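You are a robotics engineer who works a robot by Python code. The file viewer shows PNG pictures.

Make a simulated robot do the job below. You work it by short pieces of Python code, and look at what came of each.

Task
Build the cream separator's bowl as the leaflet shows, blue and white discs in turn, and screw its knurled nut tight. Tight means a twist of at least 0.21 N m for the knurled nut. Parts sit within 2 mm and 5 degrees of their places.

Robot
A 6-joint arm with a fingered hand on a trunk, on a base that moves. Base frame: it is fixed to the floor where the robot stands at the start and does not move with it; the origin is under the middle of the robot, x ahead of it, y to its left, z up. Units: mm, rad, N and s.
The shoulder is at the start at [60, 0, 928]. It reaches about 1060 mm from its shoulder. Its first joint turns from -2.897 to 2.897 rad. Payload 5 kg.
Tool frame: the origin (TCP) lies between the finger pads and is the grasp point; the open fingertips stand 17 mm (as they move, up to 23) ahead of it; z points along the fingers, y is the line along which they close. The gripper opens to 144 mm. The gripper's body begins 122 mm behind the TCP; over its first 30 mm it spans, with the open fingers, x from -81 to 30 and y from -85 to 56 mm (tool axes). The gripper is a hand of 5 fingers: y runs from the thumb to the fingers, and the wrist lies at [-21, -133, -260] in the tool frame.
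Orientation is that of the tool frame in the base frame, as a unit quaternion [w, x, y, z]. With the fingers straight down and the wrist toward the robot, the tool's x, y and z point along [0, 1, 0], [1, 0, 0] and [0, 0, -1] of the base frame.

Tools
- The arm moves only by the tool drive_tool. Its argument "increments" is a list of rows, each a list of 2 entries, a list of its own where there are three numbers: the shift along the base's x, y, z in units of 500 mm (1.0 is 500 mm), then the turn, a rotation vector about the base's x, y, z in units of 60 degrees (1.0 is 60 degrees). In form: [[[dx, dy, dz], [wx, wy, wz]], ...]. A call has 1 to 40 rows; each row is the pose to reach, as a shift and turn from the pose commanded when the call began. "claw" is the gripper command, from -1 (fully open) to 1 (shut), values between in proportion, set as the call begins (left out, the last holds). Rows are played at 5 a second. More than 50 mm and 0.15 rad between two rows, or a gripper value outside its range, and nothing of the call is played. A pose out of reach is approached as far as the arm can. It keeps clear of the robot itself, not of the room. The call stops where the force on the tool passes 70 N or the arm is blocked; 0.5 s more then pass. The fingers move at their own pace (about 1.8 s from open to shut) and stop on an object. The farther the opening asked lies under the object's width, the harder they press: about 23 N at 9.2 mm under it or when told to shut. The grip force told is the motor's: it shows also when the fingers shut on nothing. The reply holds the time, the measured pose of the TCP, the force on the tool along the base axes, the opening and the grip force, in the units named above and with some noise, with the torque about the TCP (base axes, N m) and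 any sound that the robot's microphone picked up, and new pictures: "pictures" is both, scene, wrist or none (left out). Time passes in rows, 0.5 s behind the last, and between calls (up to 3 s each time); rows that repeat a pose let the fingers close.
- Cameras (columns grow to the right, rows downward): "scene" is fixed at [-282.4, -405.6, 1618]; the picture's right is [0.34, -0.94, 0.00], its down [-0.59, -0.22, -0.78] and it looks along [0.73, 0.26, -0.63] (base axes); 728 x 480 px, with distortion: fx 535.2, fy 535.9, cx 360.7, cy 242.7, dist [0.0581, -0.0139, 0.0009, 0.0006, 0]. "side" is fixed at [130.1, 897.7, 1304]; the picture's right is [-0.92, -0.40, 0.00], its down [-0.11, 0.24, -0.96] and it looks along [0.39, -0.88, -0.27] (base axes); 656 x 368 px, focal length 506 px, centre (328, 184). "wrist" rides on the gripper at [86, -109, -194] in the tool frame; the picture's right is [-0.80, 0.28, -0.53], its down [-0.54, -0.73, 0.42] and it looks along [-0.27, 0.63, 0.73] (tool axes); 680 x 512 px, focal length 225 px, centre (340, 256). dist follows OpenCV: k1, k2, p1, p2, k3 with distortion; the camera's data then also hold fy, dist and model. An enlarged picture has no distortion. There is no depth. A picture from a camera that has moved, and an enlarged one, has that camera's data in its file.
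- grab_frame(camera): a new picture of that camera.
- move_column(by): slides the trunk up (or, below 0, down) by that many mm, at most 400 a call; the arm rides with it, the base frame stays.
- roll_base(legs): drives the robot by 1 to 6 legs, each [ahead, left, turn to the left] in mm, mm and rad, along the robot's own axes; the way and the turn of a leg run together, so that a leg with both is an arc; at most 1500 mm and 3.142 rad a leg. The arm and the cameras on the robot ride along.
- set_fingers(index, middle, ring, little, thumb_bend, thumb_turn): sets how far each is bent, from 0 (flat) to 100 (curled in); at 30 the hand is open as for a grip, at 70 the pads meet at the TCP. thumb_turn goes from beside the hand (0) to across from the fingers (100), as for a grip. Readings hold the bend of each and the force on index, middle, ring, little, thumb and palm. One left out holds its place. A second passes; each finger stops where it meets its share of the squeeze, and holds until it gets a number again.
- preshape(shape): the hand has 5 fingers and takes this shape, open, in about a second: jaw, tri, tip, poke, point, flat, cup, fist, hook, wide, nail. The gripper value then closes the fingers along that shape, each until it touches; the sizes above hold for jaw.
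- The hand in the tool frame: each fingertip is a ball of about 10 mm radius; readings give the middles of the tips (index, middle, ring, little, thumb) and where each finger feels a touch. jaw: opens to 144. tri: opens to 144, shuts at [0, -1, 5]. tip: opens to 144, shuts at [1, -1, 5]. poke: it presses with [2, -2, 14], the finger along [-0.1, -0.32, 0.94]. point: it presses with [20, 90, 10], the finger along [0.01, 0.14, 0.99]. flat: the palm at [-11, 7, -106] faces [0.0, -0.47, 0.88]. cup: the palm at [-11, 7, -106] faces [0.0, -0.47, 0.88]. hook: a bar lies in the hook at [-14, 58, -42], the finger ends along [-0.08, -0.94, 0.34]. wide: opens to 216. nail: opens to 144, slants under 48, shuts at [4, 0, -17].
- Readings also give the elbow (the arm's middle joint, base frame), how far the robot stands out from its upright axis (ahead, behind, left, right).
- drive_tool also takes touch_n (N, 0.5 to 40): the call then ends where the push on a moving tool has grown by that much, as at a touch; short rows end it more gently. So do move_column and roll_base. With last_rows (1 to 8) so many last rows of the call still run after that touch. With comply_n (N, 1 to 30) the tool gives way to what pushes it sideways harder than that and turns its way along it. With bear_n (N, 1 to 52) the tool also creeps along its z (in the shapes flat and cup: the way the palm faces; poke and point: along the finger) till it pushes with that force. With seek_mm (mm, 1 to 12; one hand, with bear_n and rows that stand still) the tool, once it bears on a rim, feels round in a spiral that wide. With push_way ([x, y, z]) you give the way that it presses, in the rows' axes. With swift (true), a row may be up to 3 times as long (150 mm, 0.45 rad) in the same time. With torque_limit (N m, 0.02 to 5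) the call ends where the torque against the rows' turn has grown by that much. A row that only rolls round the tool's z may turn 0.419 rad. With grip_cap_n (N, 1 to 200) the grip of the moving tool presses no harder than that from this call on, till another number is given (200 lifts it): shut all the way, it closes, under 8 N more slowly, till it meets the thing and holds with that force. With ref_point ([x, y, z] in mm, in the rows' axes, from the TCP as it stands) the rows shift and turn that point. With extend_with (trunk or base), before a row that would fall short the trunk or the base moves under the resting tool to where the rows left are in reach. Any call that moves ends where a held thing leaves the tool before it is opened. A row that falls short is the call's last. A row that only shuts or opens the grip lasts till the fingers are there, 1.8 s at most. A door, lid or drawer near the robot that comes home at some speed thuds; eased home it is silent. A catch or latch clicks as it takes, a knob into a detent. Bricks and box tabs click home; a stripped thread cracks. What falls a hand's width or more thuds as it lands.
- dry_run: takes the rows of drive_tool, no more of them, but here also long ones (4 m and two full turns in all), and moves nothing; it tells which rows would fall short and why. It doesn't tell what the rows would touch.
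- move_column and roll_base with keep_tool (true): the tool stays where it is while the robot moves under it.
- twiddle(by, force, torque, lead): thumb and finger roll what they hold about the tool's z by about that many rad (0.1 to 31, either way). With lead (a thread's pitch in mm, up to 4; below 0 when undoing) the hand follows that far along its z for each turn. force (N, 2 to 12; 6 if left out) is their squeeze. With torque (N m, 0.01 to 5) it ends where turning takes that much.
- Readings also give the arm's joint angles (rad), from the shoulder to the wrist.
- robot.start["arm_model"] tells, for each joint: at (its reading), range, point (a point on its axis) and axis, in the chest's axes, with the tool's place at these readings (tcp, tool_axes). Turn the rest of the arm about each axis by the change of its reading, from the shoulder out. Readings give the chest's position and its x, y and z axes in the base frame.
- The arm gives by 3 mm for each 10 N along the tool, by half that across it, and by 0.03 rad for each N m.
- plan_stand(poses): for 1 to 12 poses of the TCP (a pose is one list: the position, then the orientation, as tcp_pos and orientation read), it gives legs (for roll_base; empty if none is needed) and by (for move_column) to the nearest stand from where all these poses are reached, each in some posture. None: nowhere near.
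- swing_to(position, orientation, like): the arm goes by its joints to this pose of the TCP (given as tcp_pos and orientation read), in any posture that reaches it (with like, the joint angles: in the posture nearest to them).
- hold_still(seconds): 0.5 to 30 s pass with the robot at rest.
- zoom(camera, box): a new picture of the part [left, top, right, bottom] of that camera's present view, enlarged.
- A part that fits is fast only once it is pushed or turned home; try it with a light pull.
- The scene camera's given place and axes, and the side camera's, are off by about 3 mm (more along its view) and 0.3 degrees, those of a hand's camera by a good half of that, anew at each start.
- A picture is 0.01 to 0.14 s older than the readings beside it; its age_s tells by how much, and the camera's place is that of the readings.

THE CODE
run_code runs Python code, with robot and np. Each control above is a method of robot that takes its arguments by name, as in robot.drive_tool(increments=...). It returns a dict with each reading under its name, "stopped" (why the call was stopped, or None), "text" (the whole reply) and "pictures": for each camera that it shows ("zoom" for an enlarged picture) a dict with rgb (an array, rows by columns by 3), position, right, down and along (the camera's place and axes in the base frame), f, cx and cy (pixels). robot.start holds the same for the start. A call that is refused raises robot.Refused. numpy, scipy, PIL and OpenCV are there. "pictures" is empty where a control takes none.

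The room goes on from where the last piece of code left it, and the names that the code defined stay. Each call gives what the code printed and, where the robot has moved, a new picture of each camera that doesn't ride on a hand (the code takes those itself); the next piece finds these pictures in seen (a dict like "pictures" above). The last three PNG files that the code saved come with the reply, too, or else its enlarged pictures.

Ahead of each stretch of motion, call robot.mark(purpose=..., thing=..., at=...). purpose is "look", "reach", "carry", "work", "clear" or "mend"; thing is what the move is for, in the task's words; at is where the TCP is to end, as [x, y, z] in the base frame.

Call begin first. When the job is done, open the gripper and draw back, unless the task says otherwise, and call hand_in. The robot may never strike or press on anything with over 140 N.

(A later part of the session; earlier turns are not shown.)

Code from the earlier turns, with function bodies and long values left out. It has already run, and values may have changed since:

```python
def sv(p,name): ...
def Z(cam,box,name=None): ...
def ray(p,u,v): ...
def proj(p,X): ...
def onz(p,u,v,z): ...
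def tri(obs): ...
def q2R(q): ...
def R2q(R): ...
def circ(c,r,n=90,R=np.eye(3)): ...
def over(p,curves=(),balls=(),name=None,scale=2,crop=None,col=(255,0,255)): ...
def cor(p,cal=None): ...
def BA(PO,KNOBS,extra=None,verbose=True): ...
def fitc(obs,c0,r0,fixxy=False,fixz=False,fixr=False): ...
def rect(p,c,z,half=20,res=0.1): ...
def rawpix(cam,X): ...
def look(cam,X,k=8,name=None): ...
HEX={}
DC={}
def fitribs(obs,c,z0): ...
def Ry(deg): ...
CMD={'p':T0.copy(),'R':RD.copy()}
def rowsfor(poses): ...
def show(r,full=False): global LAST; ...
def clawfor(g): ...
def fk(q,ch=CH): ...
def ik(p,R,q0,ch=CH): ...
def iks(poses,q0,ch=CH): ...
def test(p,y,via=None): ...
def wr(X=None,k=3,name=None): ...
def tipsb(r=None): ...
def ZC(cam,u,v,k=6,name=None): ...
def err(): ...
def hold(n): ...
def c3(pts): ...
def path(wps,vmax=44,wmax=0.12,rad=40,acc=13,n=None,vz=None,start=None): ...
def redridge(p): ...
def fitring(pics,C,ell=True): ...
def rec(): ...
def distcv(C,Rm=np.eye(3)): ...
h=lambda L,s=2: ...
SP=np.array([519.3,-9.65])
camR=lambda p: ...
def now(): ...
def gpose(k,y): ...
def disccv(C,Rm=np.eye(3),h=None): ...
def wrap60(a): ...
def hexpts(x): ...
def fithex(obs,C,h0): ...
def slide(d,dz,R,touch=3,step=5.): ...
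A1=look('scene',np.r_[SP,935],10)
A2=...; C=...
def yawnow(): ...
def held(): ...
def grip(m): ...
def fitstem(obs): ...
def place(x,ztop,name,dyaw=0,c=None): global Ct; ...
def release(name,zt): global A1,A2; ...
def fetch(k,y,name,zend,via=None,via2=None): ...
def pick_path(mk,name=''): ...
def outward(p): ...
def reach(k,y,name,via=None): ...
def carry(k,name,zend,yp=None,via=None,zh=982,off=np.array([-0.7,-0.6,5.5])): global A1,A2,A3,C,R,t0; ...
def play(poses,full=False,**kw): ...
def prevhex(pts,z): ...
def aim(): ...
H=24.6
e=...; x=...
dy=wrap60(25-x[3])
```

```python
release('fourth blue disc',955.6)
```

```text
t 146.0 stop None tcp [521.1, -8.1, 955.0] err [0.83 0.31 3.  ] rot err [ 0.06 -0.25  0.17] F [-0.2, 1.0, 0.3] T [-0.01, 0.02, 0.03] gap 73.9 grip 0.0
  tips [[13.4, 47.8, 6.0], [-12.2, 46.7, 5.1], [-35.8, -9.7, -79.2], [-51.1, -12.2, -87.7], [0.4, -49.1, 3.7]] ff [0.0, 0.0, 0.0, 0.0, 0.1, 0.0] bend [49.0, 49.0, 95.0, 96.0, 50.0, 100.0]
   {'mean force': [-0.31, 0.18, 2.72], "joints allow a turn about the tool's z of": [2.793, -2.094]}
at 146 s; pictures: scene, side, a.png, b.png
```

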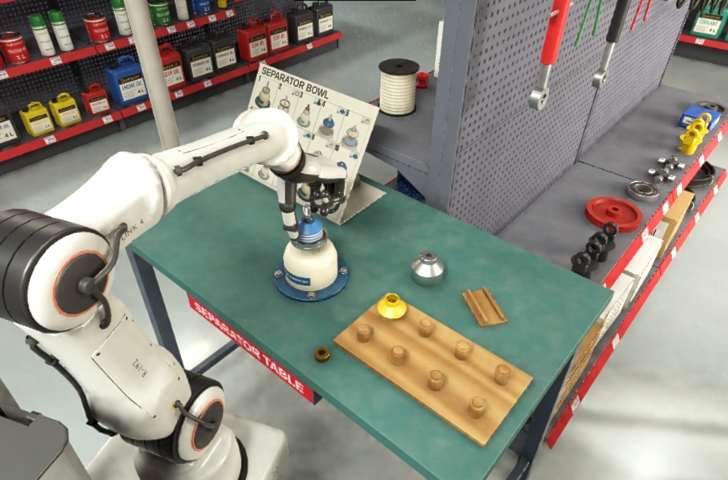

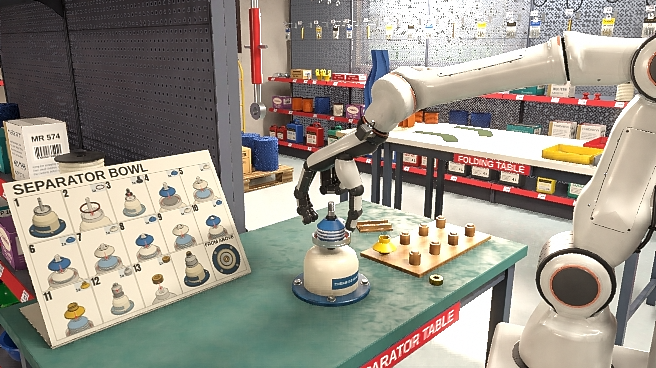

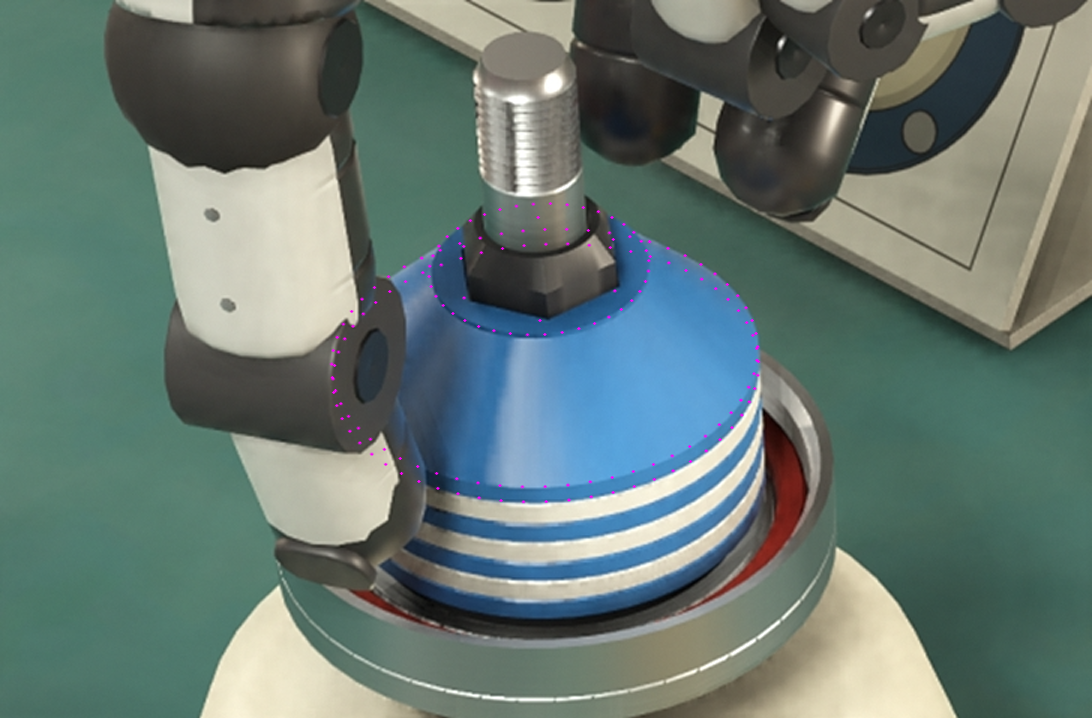

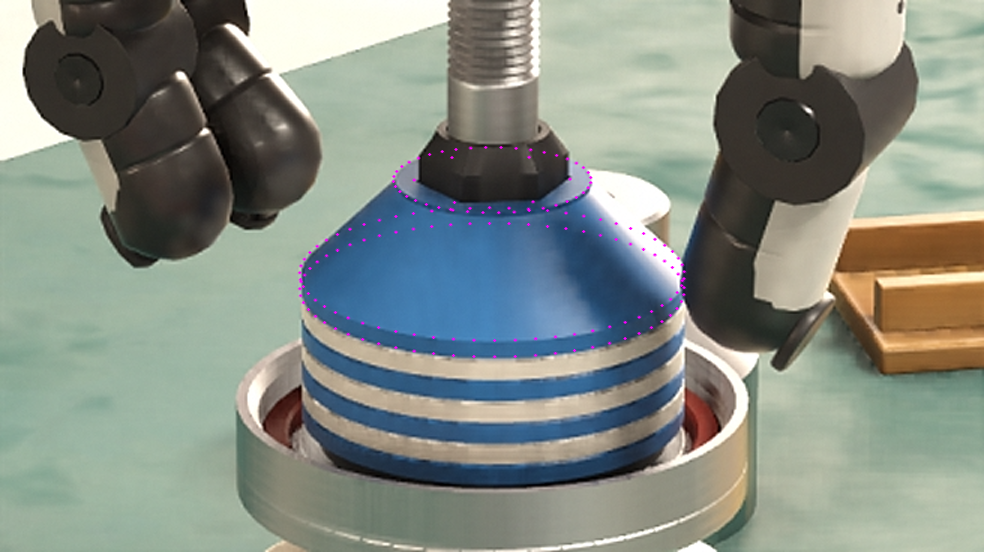

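```python
print(prevhex(h([(551,318),(619,290),(468,298)],1.5),955.6))
print(fitstem([(A1,h([(548,292),(607,263)],1.5)),(A2,h([(467,175),(541,174),(420,154),(568,151)],1.5))]))
CMD['p']=CMD['p']+[0,0,3.3]
H=28.5; ZG=827.9; EM=np.array([-0.2,0.1,-0.3])
fetch('Y',4,'yellow top disc',949)
```

```text
[ 27.32 519.67 -10.03]
(array([ 31.3 , 518.89,  -9.48]), 1.51)
bow 0 rows 15 min q2 -0.37 max q4 2.26
t 149.4 stop None tcp [465.7, -214.5, 825.7] err [ 0.12 -0.68 -2.5 ] rot err [-0.08 -0.08 -0.03] F [-1.3, 0.7, 11.9] T [0.14, 0.06, 0.08] gap 73.9 grip 0.1
  tips [[12.1, 47.1, 5.1], [-12.2, 46.7, 5.1], [-35.8, -9.7, -79.2], [-51.1, -12.2, -87.7], [0.4, -49.1, 3.7]] ff [5.5, 0.0, 0.0, 0.1, 5.3, 0.0] bend [50.0, 49.0, 95.0, 96.0, 50.0, 100.0]
   {'touch': [[18.8, 49.4, 17.7], None, None, None, [5.9, -54.8, 16.4]], "joints allow a turn about the tool's z of": [0.349, -1.396]}
miss [ 0.32 -0.78 -2.2 ] [-0.71  1.68 -1.75]
t 150.8 stop None tcp [465.6, -215.0, 826.5] err [ 0.02 -1.18 -3.24] rot err [ 0.08  0.08 -0.19] F [-1.1, 0.7, 8.3] T [0.07, 0.19, -0.02] gap 59.9 grip 0.2
  tips [[12.7, 34.1, 7.0], [-12.0, 46.1, 5.2], [-35.8, -9.7, -79.2], [-51.1, -12.2, -87.7], [-0.2, -42.4, 4.4]] ff [3.4, 0.1, 0.0, 0.0, 5.3, 0.0] bend [57.0, 50.0, 95.0, 96.0, 54.0, 100.0]
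   {'mean force': [-0.02, 0.31, 8.19], 'touch': [[15.7, 34.2, 17.6], None, None, None, [5.3, -48.1, 18.4]], "joints allow a turn about the tool's z of": [0.349, -1.396]}
NOT HELD WELL [[15.7, 34.2, 17.6], None, [5.3, -48.1, 18.4]]
at 151 s; pictures: scene, side
```

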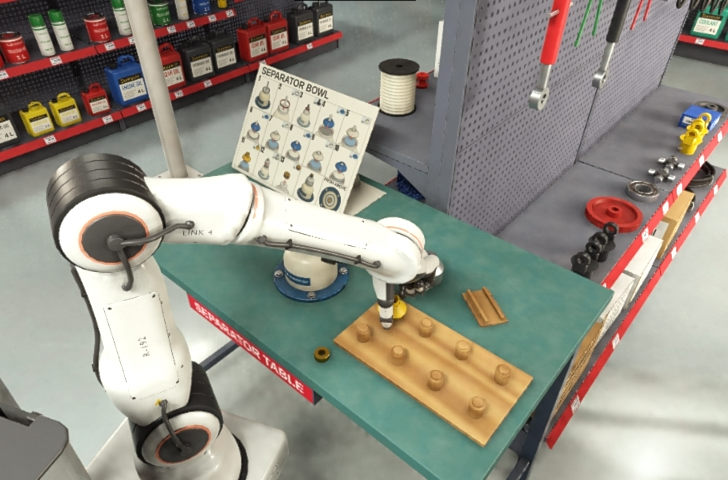

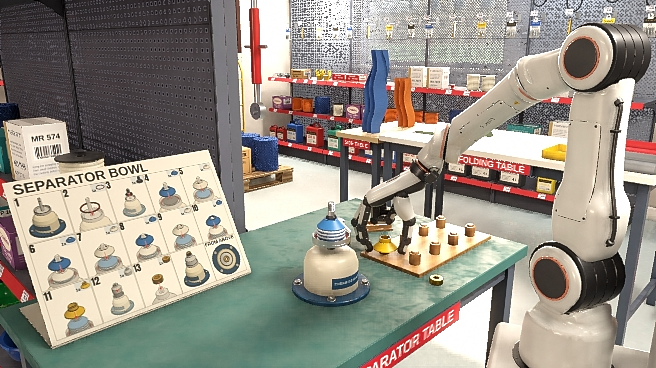

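```python
g,Rg=gpose('Y',4)
robot.mark(purpose='mend',thing='yellow top disc',at=[float(g[0]),float(g[1]),828.3])
p=CMD['p']+[0,0.3,4.2]
r=play([(CMD['p']+[0,0,3],Rg),(p,Rg),(p,Rg)],claw=clawfor(73)); rec(); print('miss',np.array(LAST['tcp_pos'])-g)
C=np.r_[DC['Y'],822.4]; A2=look('side',C,9); A3=wr(C,5)
bl=[(t,9) for t in tipsb()[[0,1,4]]]; cv=disccv(C,h=HEX['Y'])
over(cor(A2),cv,bl,'a.png',1.5);over(cor(A3),cv,bl,'b.png',2)
```

```text
t 151.9 stop None tcp [465.8, -214.7, 826.5] err [ 0.22 -1.18 -7.44] rot err [ 0.08 -0.08  0.05] F [0.0, 0.2, 0.2] T [0.0, -0.02, 0.02] gap 70.0 grip 0.1
  tips [[11.2, 48.4, 5.8], [-13.1, 43.5, 4.9], [-36.1, -10.2, -80.7], [-51.2, -12.1, -90.0], [0.0, -41.9, 4.2]] ff [0.2, 0.0, 0.1, 0.0, 0.0, 0.0] bend [48.0, 51.0, 96.0, 97.0, 52.0, 100.0]
   {'touch': [[17.5, 51.8, 17.0], None, None, None, None], "joints allow a turn about the tool's z of": [0.349, -1.396]}
miss [ 0.42 -0.98 -1.4 ]
at 152 s; pictures: scene, side, a.png, b.png
```

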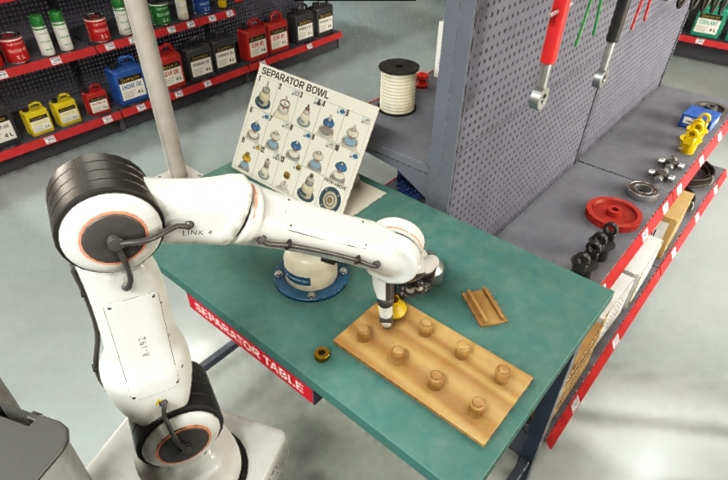

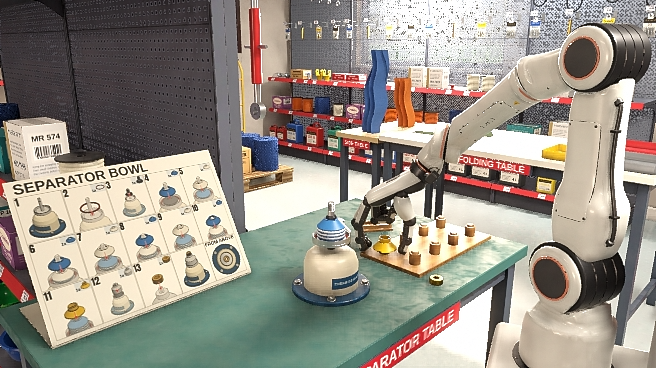

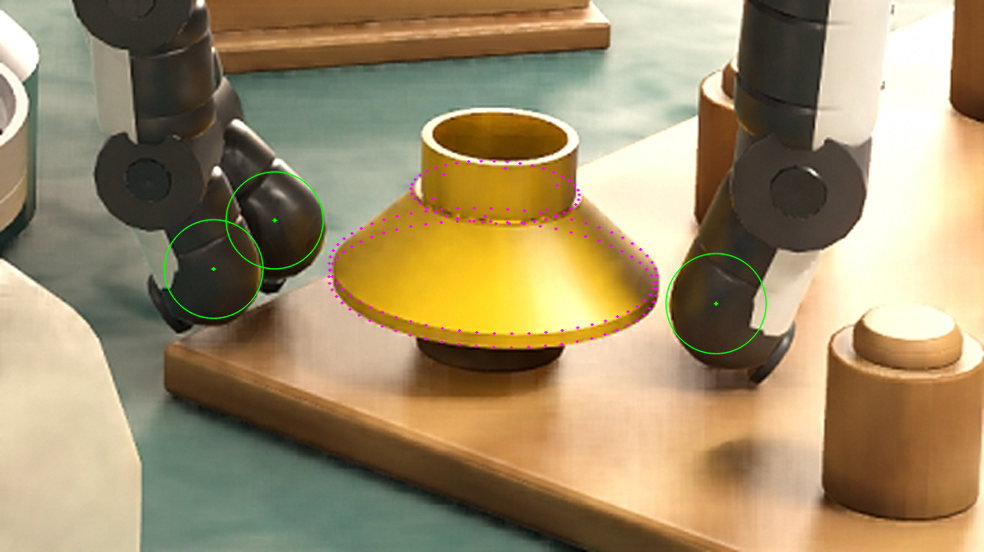

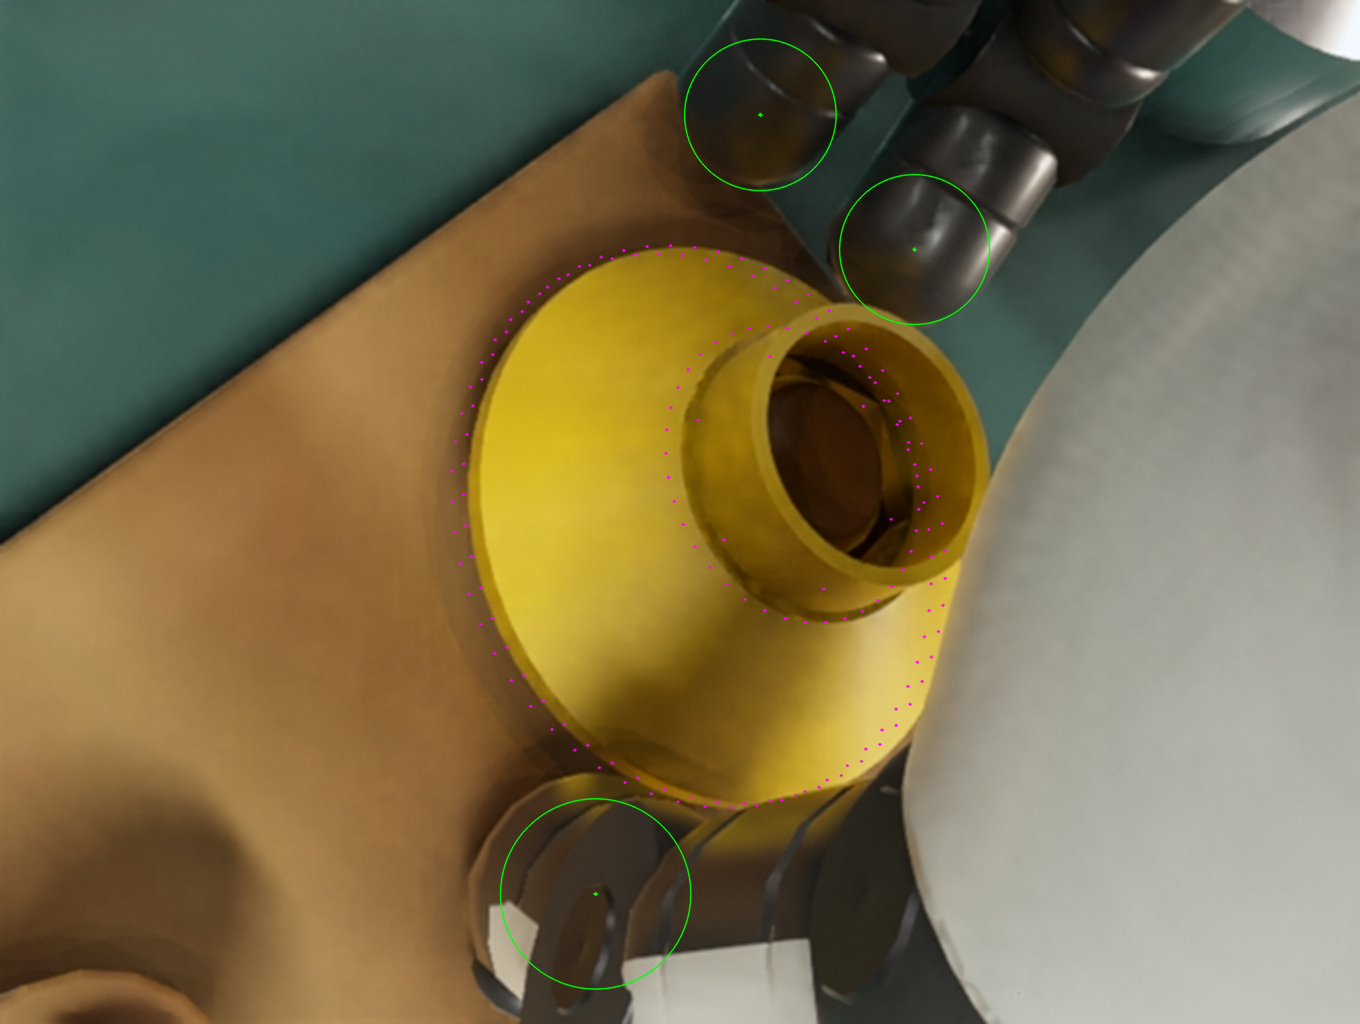

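```python
CMD['p']=CMD['p']-[0,0,7.1]
p=CMD['p']+[-0.4,0.6,2.0]
robot.mark(purpose='reach',thing='yellow top disc',at=[float(g[0]),float(g[1]),828.3])
r=play([(p,Rg)]*6,claw=1,grip_cap_n=8); rec()
if held() and abs(r['contact_force'][2])<3:
    carry('Y','yellow top disc',949)
    A3=wr(C+[0,0,18],9); over(cor(A3),[disccv(C,h=H)[3]],[],'c.png',1.5)
```

```text
t 153.6 stop None tcp [464.8, -212.8, 828.2] err [-0.38  0.12 -0.64] rot err [ 0.08 -0.08  0.05] F [-0.6, 0.3, 0.4] T [0.0, -0.01, 0.0] gap 50.2 grip 8.1
  tips [[12.0, 34.2, 5.4], [-11.6, 35.3, 5.9], [-35.9, -9.3, -84.7], [-51.0, -10.6, -92.6], [0.0, -38.2, 4.4]] ff [3.5, 3.7, 0.1, 0.0, 6.9, 0.0] bend [57.0, 56.0, 97.0, 99.0, 56.0, 100.0]
   {'mean force': [0.05, 0.26, 0.16], 'touch': [[9.8, 26.3, 5.4], [-10.7, 27.1, 5.2], None, None, [-1.5, -29.9, 4.1]], "joints allow a turn about the tool's z of": [0.349, -1.396]}
held (array([-1.52, -0.66]), np.float64(29.239600941153125))
yaw 4.0 -> -6.0
bow 0 rows 14 min q2 -0.37 max q4 2.25
t 156.9 stop None tcp [518.5, -9.0, 986.9] err [-1.67  0.12 -0.9 ] rot err [ 0.16 -0.01 -0.  ] F [-0.4, 0.4, -0.8] T [-0.01, 0.0, 0.0] gap 50.0 grip 8.1
  tips [[11.8, 32.5, 5.1], [-12.4, 33.8, 5.6], [-35.2, -6.4, -91.7], [-52.5, -6.6, -99.4], [0.0, -38.2, 4.4]] ff [3.7, 4.0, 0.0, 0.0, 7.5, 0.1] bend [57.0, 56.0, 100.0, 100.0, 55.0, 100.0]
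   {'touch': [[9.2, 26.4, 4.6], [-10.1, 27.3, 4.2], None, None, [-0.8, -30.5, 4.1]], "joints allow a turn about the tool's z of": [2.443, -1.92]}
C [517.83  -9.63 981.4 ]
at 157 s; pictures: scene, side, a.png, b.png, c.png
```

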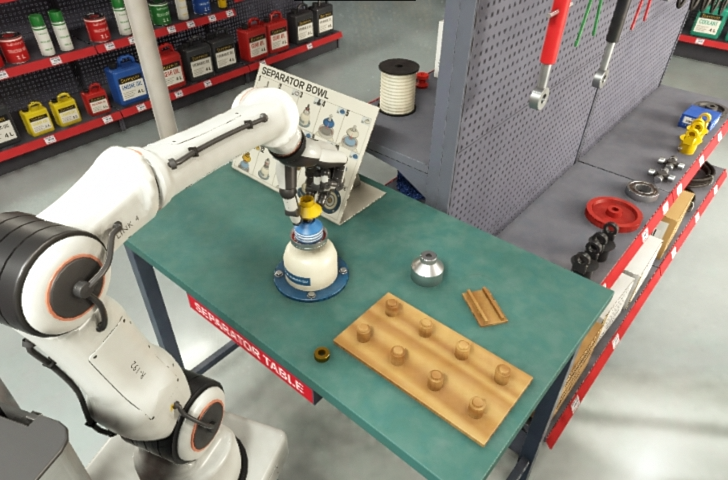

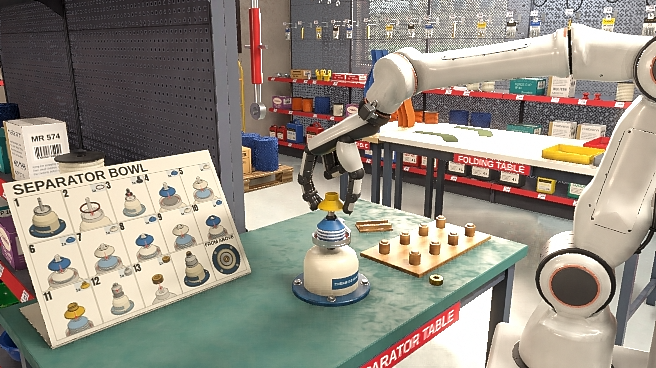

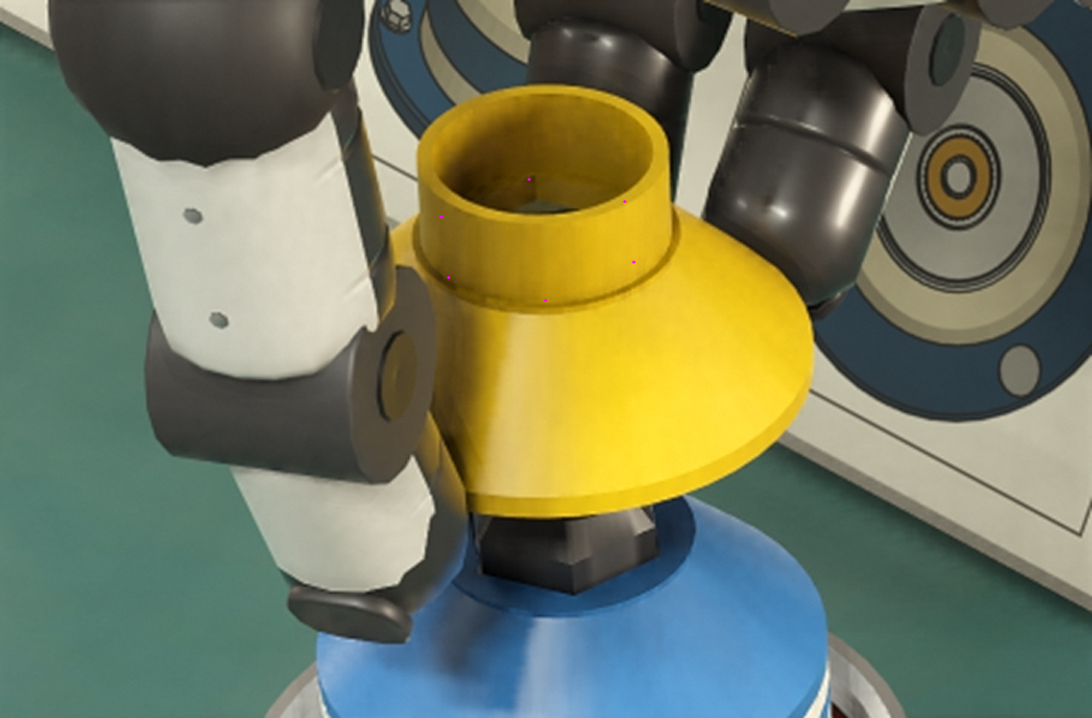

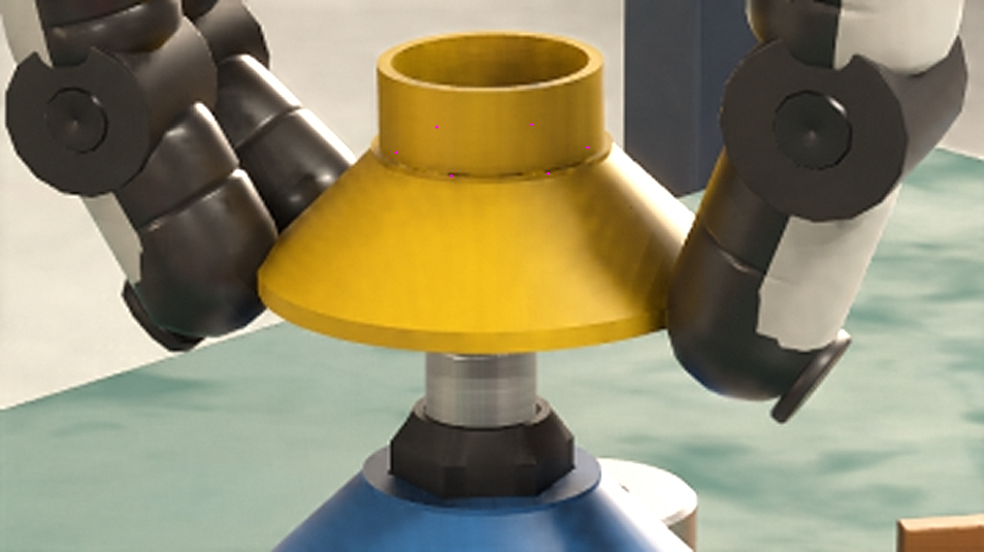

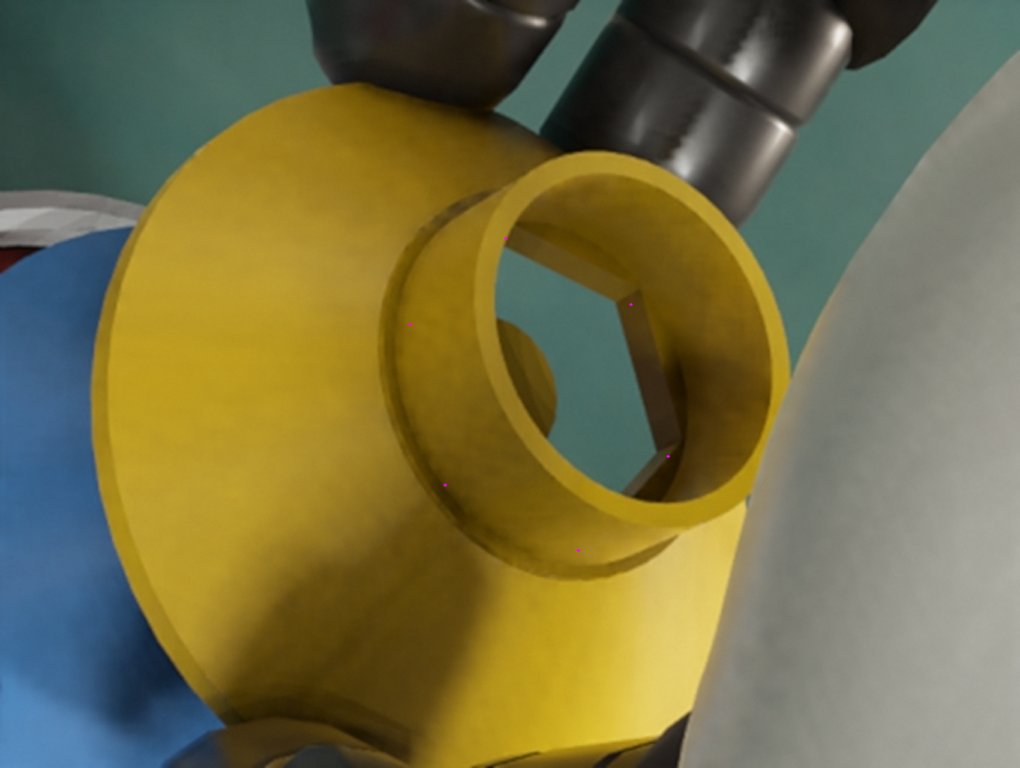

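```python
c,rr,e=fitc([(A1,h([(417,158),(669,152),(543,84),(543,223)],1.5)),(A2,h([(377,63),(604,63),(490,32),(490,93)],1.5))],C+[0,0,27],14.2); print(c,rr,e)
c2,rr2,e2=fitc([(A1,h([(412,236),(680,230),(546,314)],1.5)),(A2,h([(371,148),(611,146),(491,181)],1.5))],C+[0,0,16],15); print(c2,rr2,e2)
print(fitstem([(A1,h([(577,563),(647,532)],1.5)),(A2,h([(454,466),(530,465),(389,443),(574,440)],1.5))]))
x=np.r_[c2[:2],c[2]-10.7,28.5]; print(x,aim())
if e<1 and place(x,960.3,'yellow top disc',dyaw=0.5,c=aim()+[-.1,0]): release('yellow top disc',959.0)
```

```text
[ 518.62  -10.62 1008.91] 13.93 0.21
[518.33 -10.49 998.05] 14.93 0.04
(array([ 30.16, 519.04,  -9.63]), 2.9)
[518.33 -10.49 998.21  28.5 ] [518.71  -9.64]
t 159.7 stop stopped in row 9: the force on the tool changed by as much as was asked; the commanded pose now lies on the row's line, as far along as the tool got tcp [521.3, -6.6, 955.0] err [ 0.85  1.67 -0.3 ] rot err [-0.01 -0.16 -0.01] F [0.7, 0.8, 9.0] T [0.0, 0.04, -0.02] gap 45.1 grip 5.1
  tips [[11.7, 28.9, 5.0], [-11.3, 31.3, 4.6], [-36.0, -6.9, -90.0], [-53.0, -10.0, -96.5], [-0.6, -32.2, 3.1]] ff [0.1, 0.1, 0.0, 0.0, 0.6, 0.0] bend [60.0, 59.0, 100.0, 100.0, 57.0, 100.0]
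   {'touch': [None, None, None, None, [0.0, -27.3, 8.9]], "joints allow a turn about the tool's z of": [3.84, -2.094], 'stopped in row 9': "the force on the tool changed by as much as was asked; the commanded pose now lies on the row's line, as far along as the tool got"}
disc top [520.98  -8.82 964.78]
stopped early
at 161 s; pictures: scene, side, a.png, b.png
```

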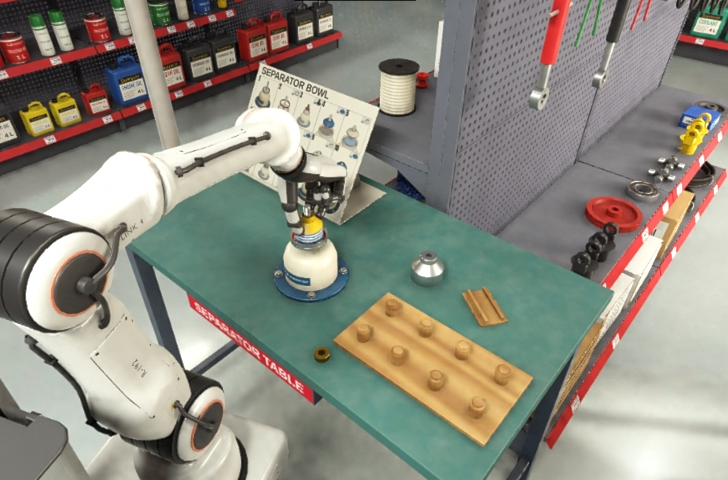

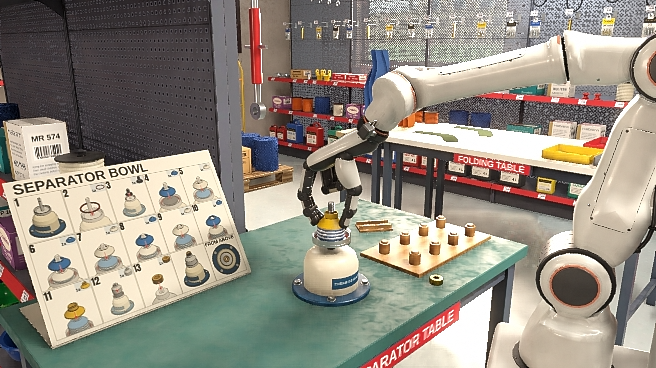

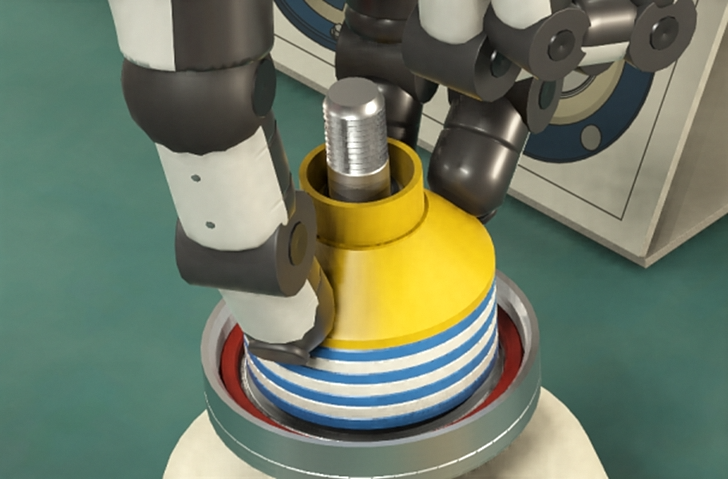

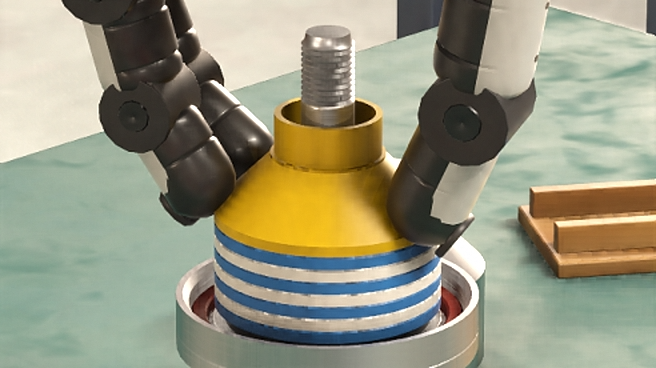

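```python
print(LAST['text'])
release('yellow top disc',959.0)
A3=wr(np.r_[SP,955],5,'c.png')
```

```text
time: 159.7
tcp_pos: [521.3, -6.6, 955.0]
orientation: [0.001, 0.74, 0.672, 0.001]
contact_force: [0.7, 0.8, 9.0]
torque: [0.0, 0.04, -0.02]
finger_gap: 45.1
grip_force: 5.1
shape: tri
bend: [60.0, 59.0, 100.0, 100.0, 57.0, 100.0]
finger forces: [0.1, 0.1, 0.0, 0.0, 0.6, 0.0]
fingertips: [[11.7, 28.9, 5.0], [-11.3, 31.3, 4.6], [-36.0, -6.9, -90.0], [-53.0, -10.0, -96.5], [-0.6, -32.2, 3.1]]
touch: [-, -, -, -, [0.0, -27.3, 8.9]]
joint angles: [0.049, -0.344, 0.0, 2.152, -0.251, 0.796, -0.138]
elbow: [-23.5, 3.4, 1272.7]
joints allow a turn about the tool's z of: [3.84, -2.094]
trunk travel left (down, up): [-337.0, 253.0]
robot x, y, heading: [-1.1, -0.5, 0.0]
stands out: [605.0, 319.0, 319.0, 319.0]
chest position: [-0.9, -0.3, 927.5]
chest axes: [[1.0, 0.0, 0.0001], [0.0, 1.0, -0.0004], [-0.0001, 0.0004, 1.0]]
stopped in row 9: the force on the tool changed by as much as was asked; the commanded pose now lies on the row's line, as far along as the tool got
t 163.6 stop None tcp [521.2, -5.9, 957.1] err [0.75 2.37 1.8 ] rot err [-0.01 -0.16 -0.01] F [-0.8, -0.5, -0.4] T [0.01, 0.01, 0.02] gap 74.0 grip 0.1
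  tips [[11.7, 46.6, 6.1], [-12.1, 47.0, 4.9], [-36.0, -9.8, -78.2], [-52.5, -12.2, -87.8], [0.3, -49.3, 4.2]] ff [0.0, 0.1, 0.0, 0.1, 0.1, 0.1] bend [49.0, 49.0, 95.0, 96.0, 48.0, 100.0]
   {'mean force': [-0.04, -0.16, 1.55], "joints allow a turn about the tool's z of": [2.793, -2.094]}
at 164 s; pictures: scene, side, a.png, b.png, c.png
```

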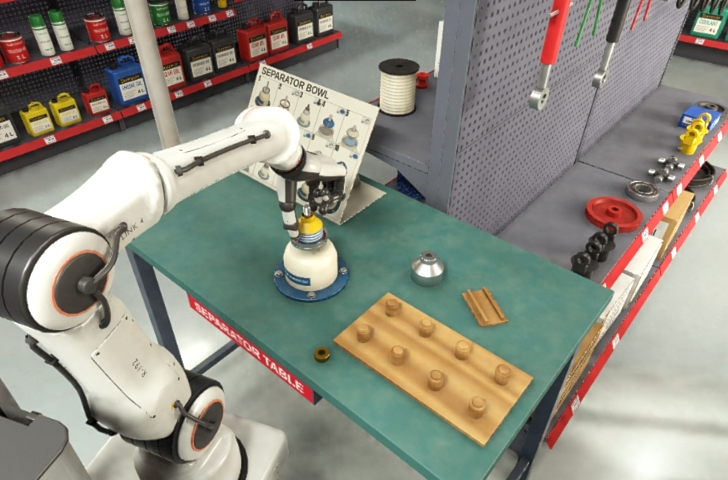

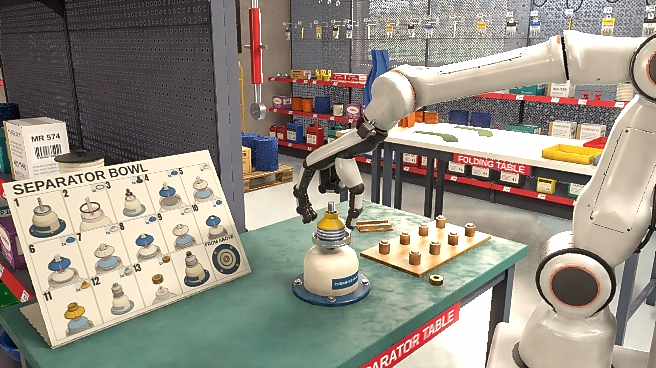

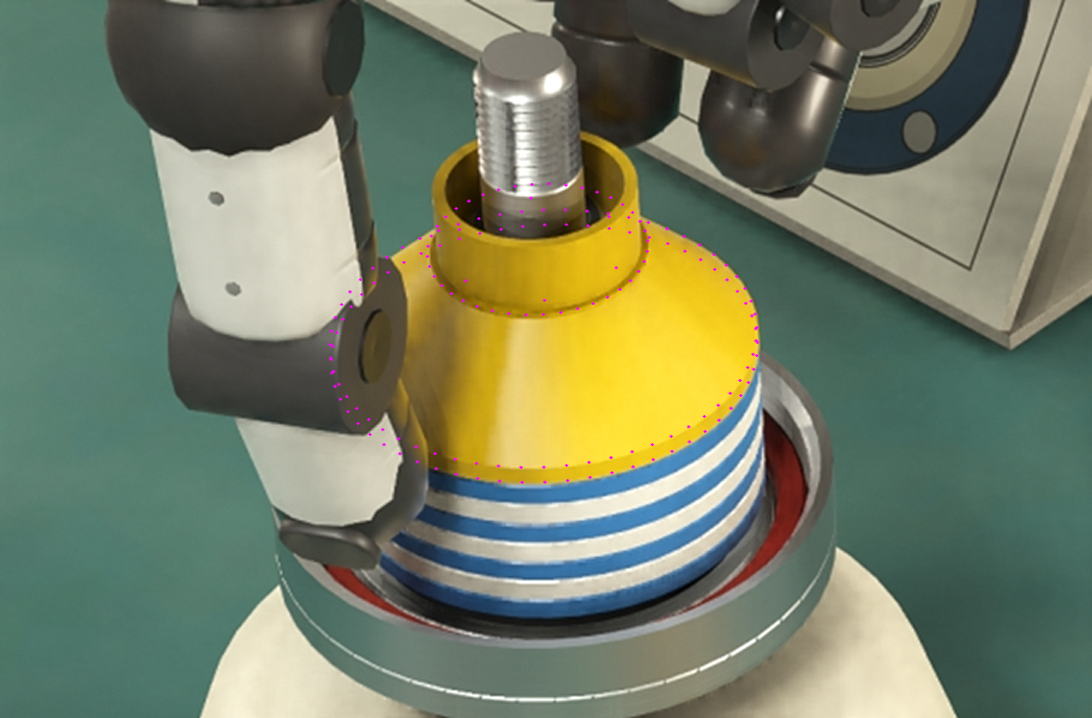

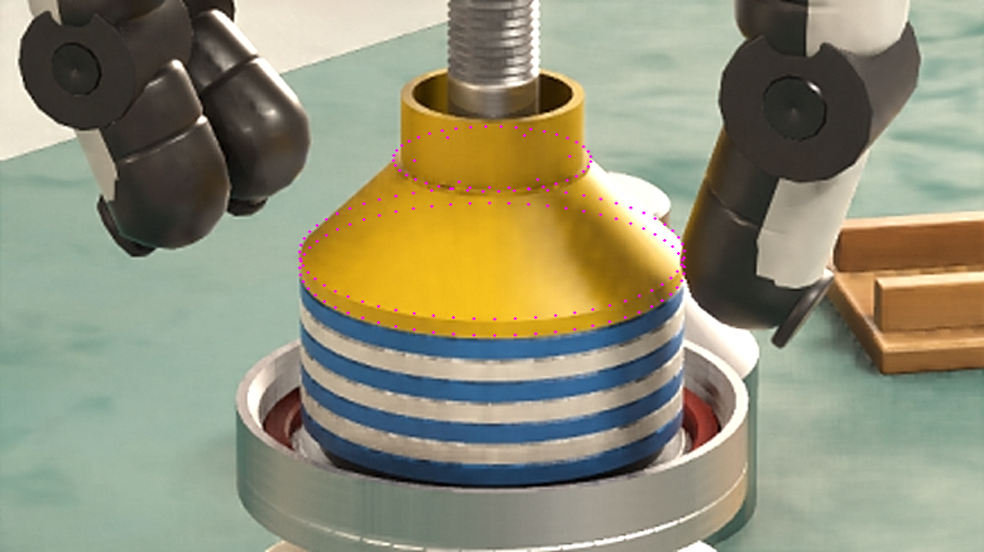

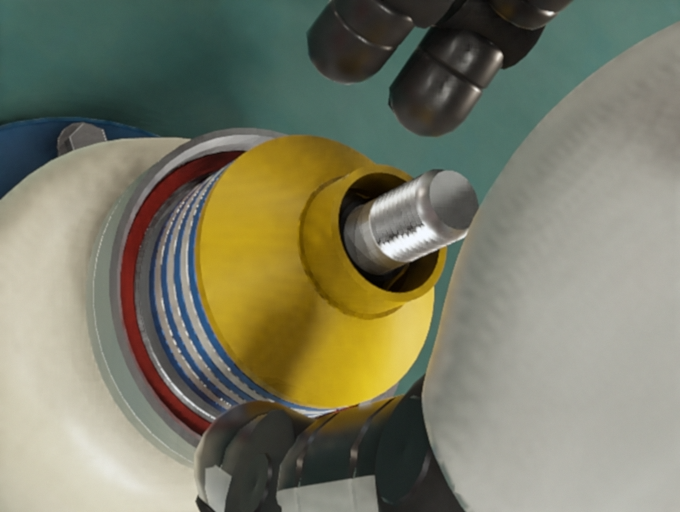

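```python
HOOD=np.array([606.35,-252.95]); Rg=Ry(-15); g=np.r_[HOOD,827.]-Rg@np.array([0.2,-0.6,0]); gc=g-np.array([0,0.6,-2.])
p0=CMD['p'].copy()
ps=pick_path(lambda b:path([(np.r_[p0[:2],1028],CMD['R']),([562,-125,1008],Ry(-12)),(gc+[0,0,110],Rg),(gc,Rg)],rad=[24,70,45],vz=28))
robot.mark(purpose='reach',thing='steel hood',at=list(map(float,g)))
r=play(ps,claw=clawfor(90)); rec(); m=np.array(LAST['tcp_pos'])-g; print('miss',m)
def hoodcv(Bc,Rm=np.eye(3)): return [circ(Bc,35.5,72,Rm),circ(Bc+Rm@[0,0,31],35.5,72,Rm),circ(Bc+Rm@[0,0,61.8],17.15,40,Rm),circ(Bc+Rm@[0,0,61.8],7.37,20,Rm)]
Bc=np.r_[HOOD,799.8]; A1=look('scene',Bc+[0,0,35],7); A3=wr(Bc+[0,0,35],3.5)
bl=[(t,9) for t in tipsb()[[0,1,4]]]
over(cor(A1),hoodcv(Bc),bl,'a.png',1.5);over(cor(A3),hoodcv(Bc),bl,'b.png',1.5)
```

```text
bow 0 rows 17 min q2 -0.35 max q4 2.14
t 167.9 stop None tcp [607.1, -253.6, 824.7] err [ 0.22  0.3  -4.3 ] rot err [0.25 0.05 0.21] F [0.0, 0.6, -0.2] T [0.01, 0.0, 0.01] gap 87.4 grip 0.2
  tips [[12.1, 55.8, 6.5], [-11.9, 54.9, 4.6], [-36.0, -9.8, -78.2], [-52.5, -12.2, -87.8], [-0.6, -56.2, 4.1]] ff [0.0, 0.0, 0.0, 0.0, 0.1, 0.0] bend [45.0, 45.0, 95.0, 96.0, 47.0, 99.0]
   {"joints allow a turn about the tool's z of": [0.0, -1.92]}
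miss [ 0.22 -0.3  -2.3 ]
at 168 s; pictures: scene, side, a.png, b.png
```

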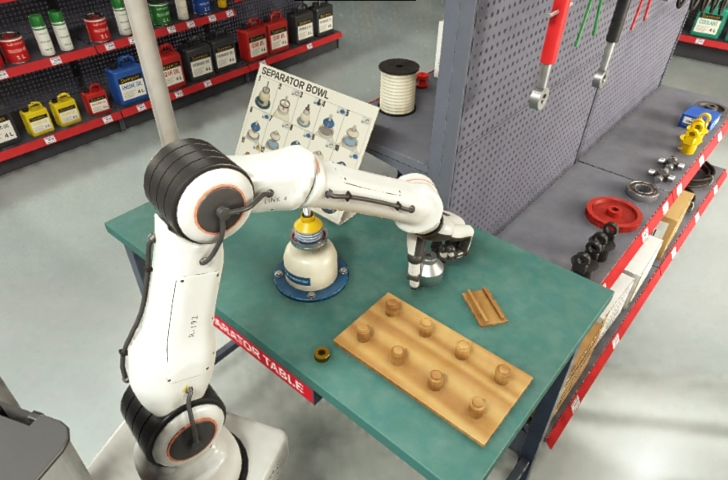

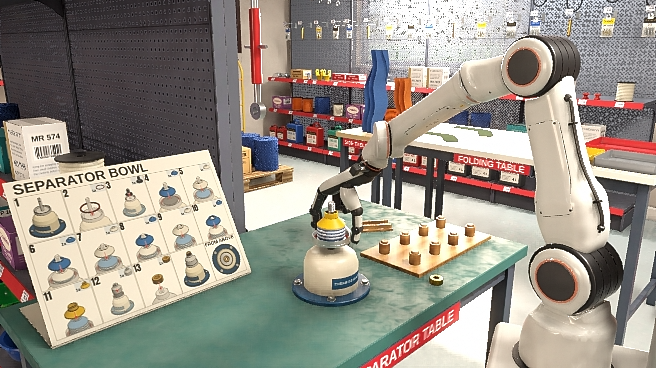

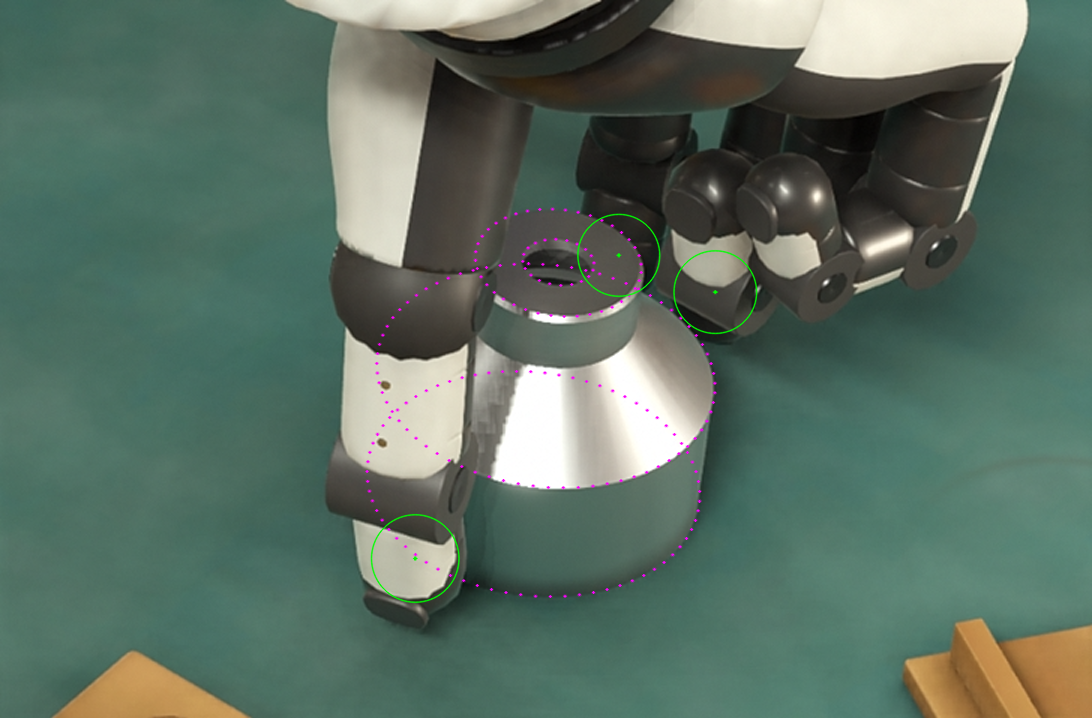

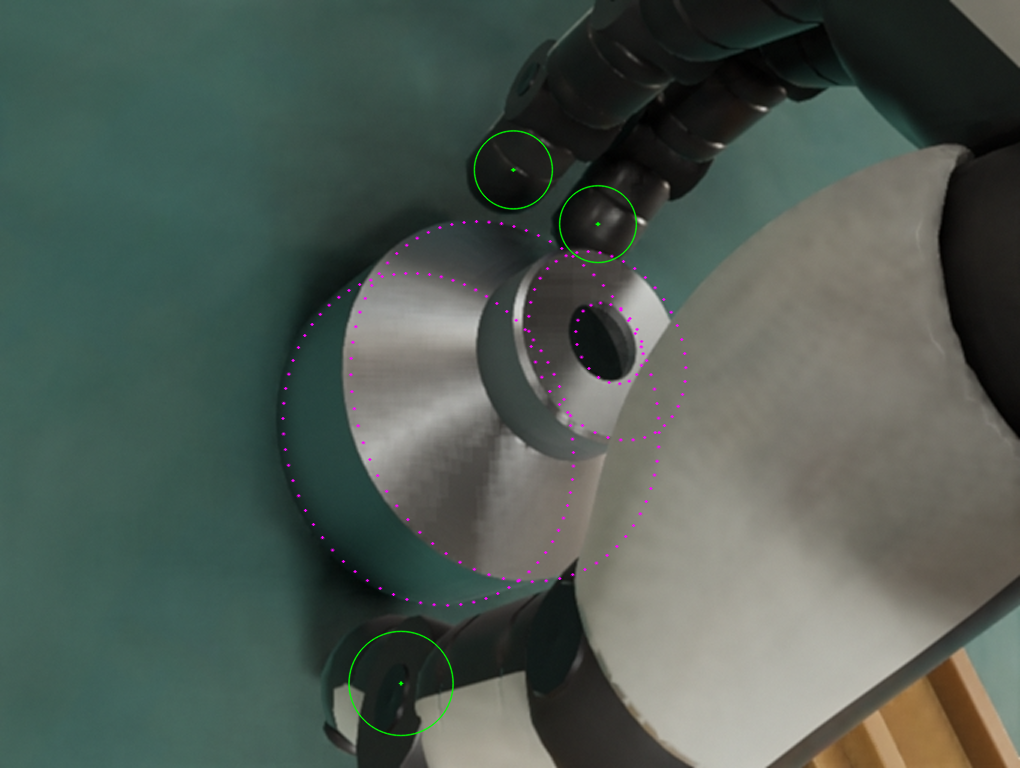

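```python
CMD['p']=CMD['p']-[0,0,4.0]; EM=np.array([0.0,0.3,-0.3])
r=play([(CMD['p']+[0,0.3,2.2],Rg)]*6,claw=1,grip_cap_n=12); rec()
tc=[LAST.get('touch',[None]*6)[i] for i in(0,1,4)]
if all(t is not None for t in tc) and LAST['grip_force']>9:
    print(c3(tc))
    off=np.array([0.3,-0.6,LAST['tcp_pos'][2]-799.8]); R=Ry(-10)
    tgt=np.r_[SP,950]-R@off-EM; p0=CMD['p'].copy()
    ps=pick_path(lambda b:path([(p0+[0,0,110],Rg),([556,-112,1052],Ry(-12)),(np.r_[tgt[:2],1055],R),(tgt,R)],rad=[70,70,24],vz=18))
    robot.mark(purpose='carry',thing='steel hood',at=list(map(float,np.r_[SP,914.8]-R@off)))
    r=play(ps); rec()
    Bc=np.array(LAST['tcp_pos'])+q2R(LAST['orientation'])@off; print(Bc)
    A1=look('scene',Bc+[0,0,25],8.5); A2=look('side',Bc+[0,0,25],7); A3=wr(Bc+[0,0,35],3.5)
    over(cor(A1),hoodcv(Bc),[],'a.png',2);over(cor(A2),hoodcv(Bc),[],'b.png',2);over(cor(A3),hoodcv(Bc),[],'c.png',1)
```

```text
t 169.6 stop None tcp [607.2, -252.2, 826.9] err [ 0.32  1.4  -0.3 ] rot err [0.25 0.05 0.21] F [0.4, -0.2, -0.5] T [0.04, 0.01, -0.03] gap 64.3 grip 12.2
  tips [[12.0, 42.2, 6.1], [-12.1, 41.9, 4.9], [-36.2, -9.0, -84.8], [-51.0, -9.1, -94.4], [0.1, -43.0, 4.0]] ff [6.0, 4.9, 0.1, 0.0, 10.8, 0.1] bend [52.0, 52.0, 98.0, 99.0, 52.0, 100.0]
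   {'mean force': [-0.04, 0.02, 0.21], 'touch': [[10.0, 33.6, 6.2], [-10.9, 35.0, 4.9], None, None, [0.4, -34.3, 4.7]], "joints allow a turn about the tool's z of": [0.0, -1.92]}
(array([-2.7 ,  0.77]), np.float64(35.20283990555138))
bow 0 rows 17 min q2 -0.36 max q4 2.1
t 174.1 stop None tcp [518.7, -10.3, 976.2] err [-1.14  0.05 -1.2 ] rot err [-0.06  0.25  0.18] F [0.8, -0.3, -1.1] T [0.01, 0.03, 0.01] gap 63.0 grip 11.8
  tips [[11.8, 41.6, 6.2], [-12.3, 42.0, 5.6], [-35.5, -5.7, -92.1], [-51.6, -7.0, -100.0], [0.6, -43.6, 4.2]] ff [6.0, 5.4, 0.0, 0.0, 11.1, 0.0] bend [53.0, 53.0, 100.0, 100.0, 52.0, 100.0]
   {'touch': [[10.7, 33.7, 5.8], [-10.4, 34.1, 6.6], None, None, [1.1, -34.9, 3.7]], "joints allow a turn about the tool's z of": [2.443, -2.094]}
[518.04  -9.93 949.1 ]
at 174 s; pictures: scene, side, a.png, b.png, c.png
```

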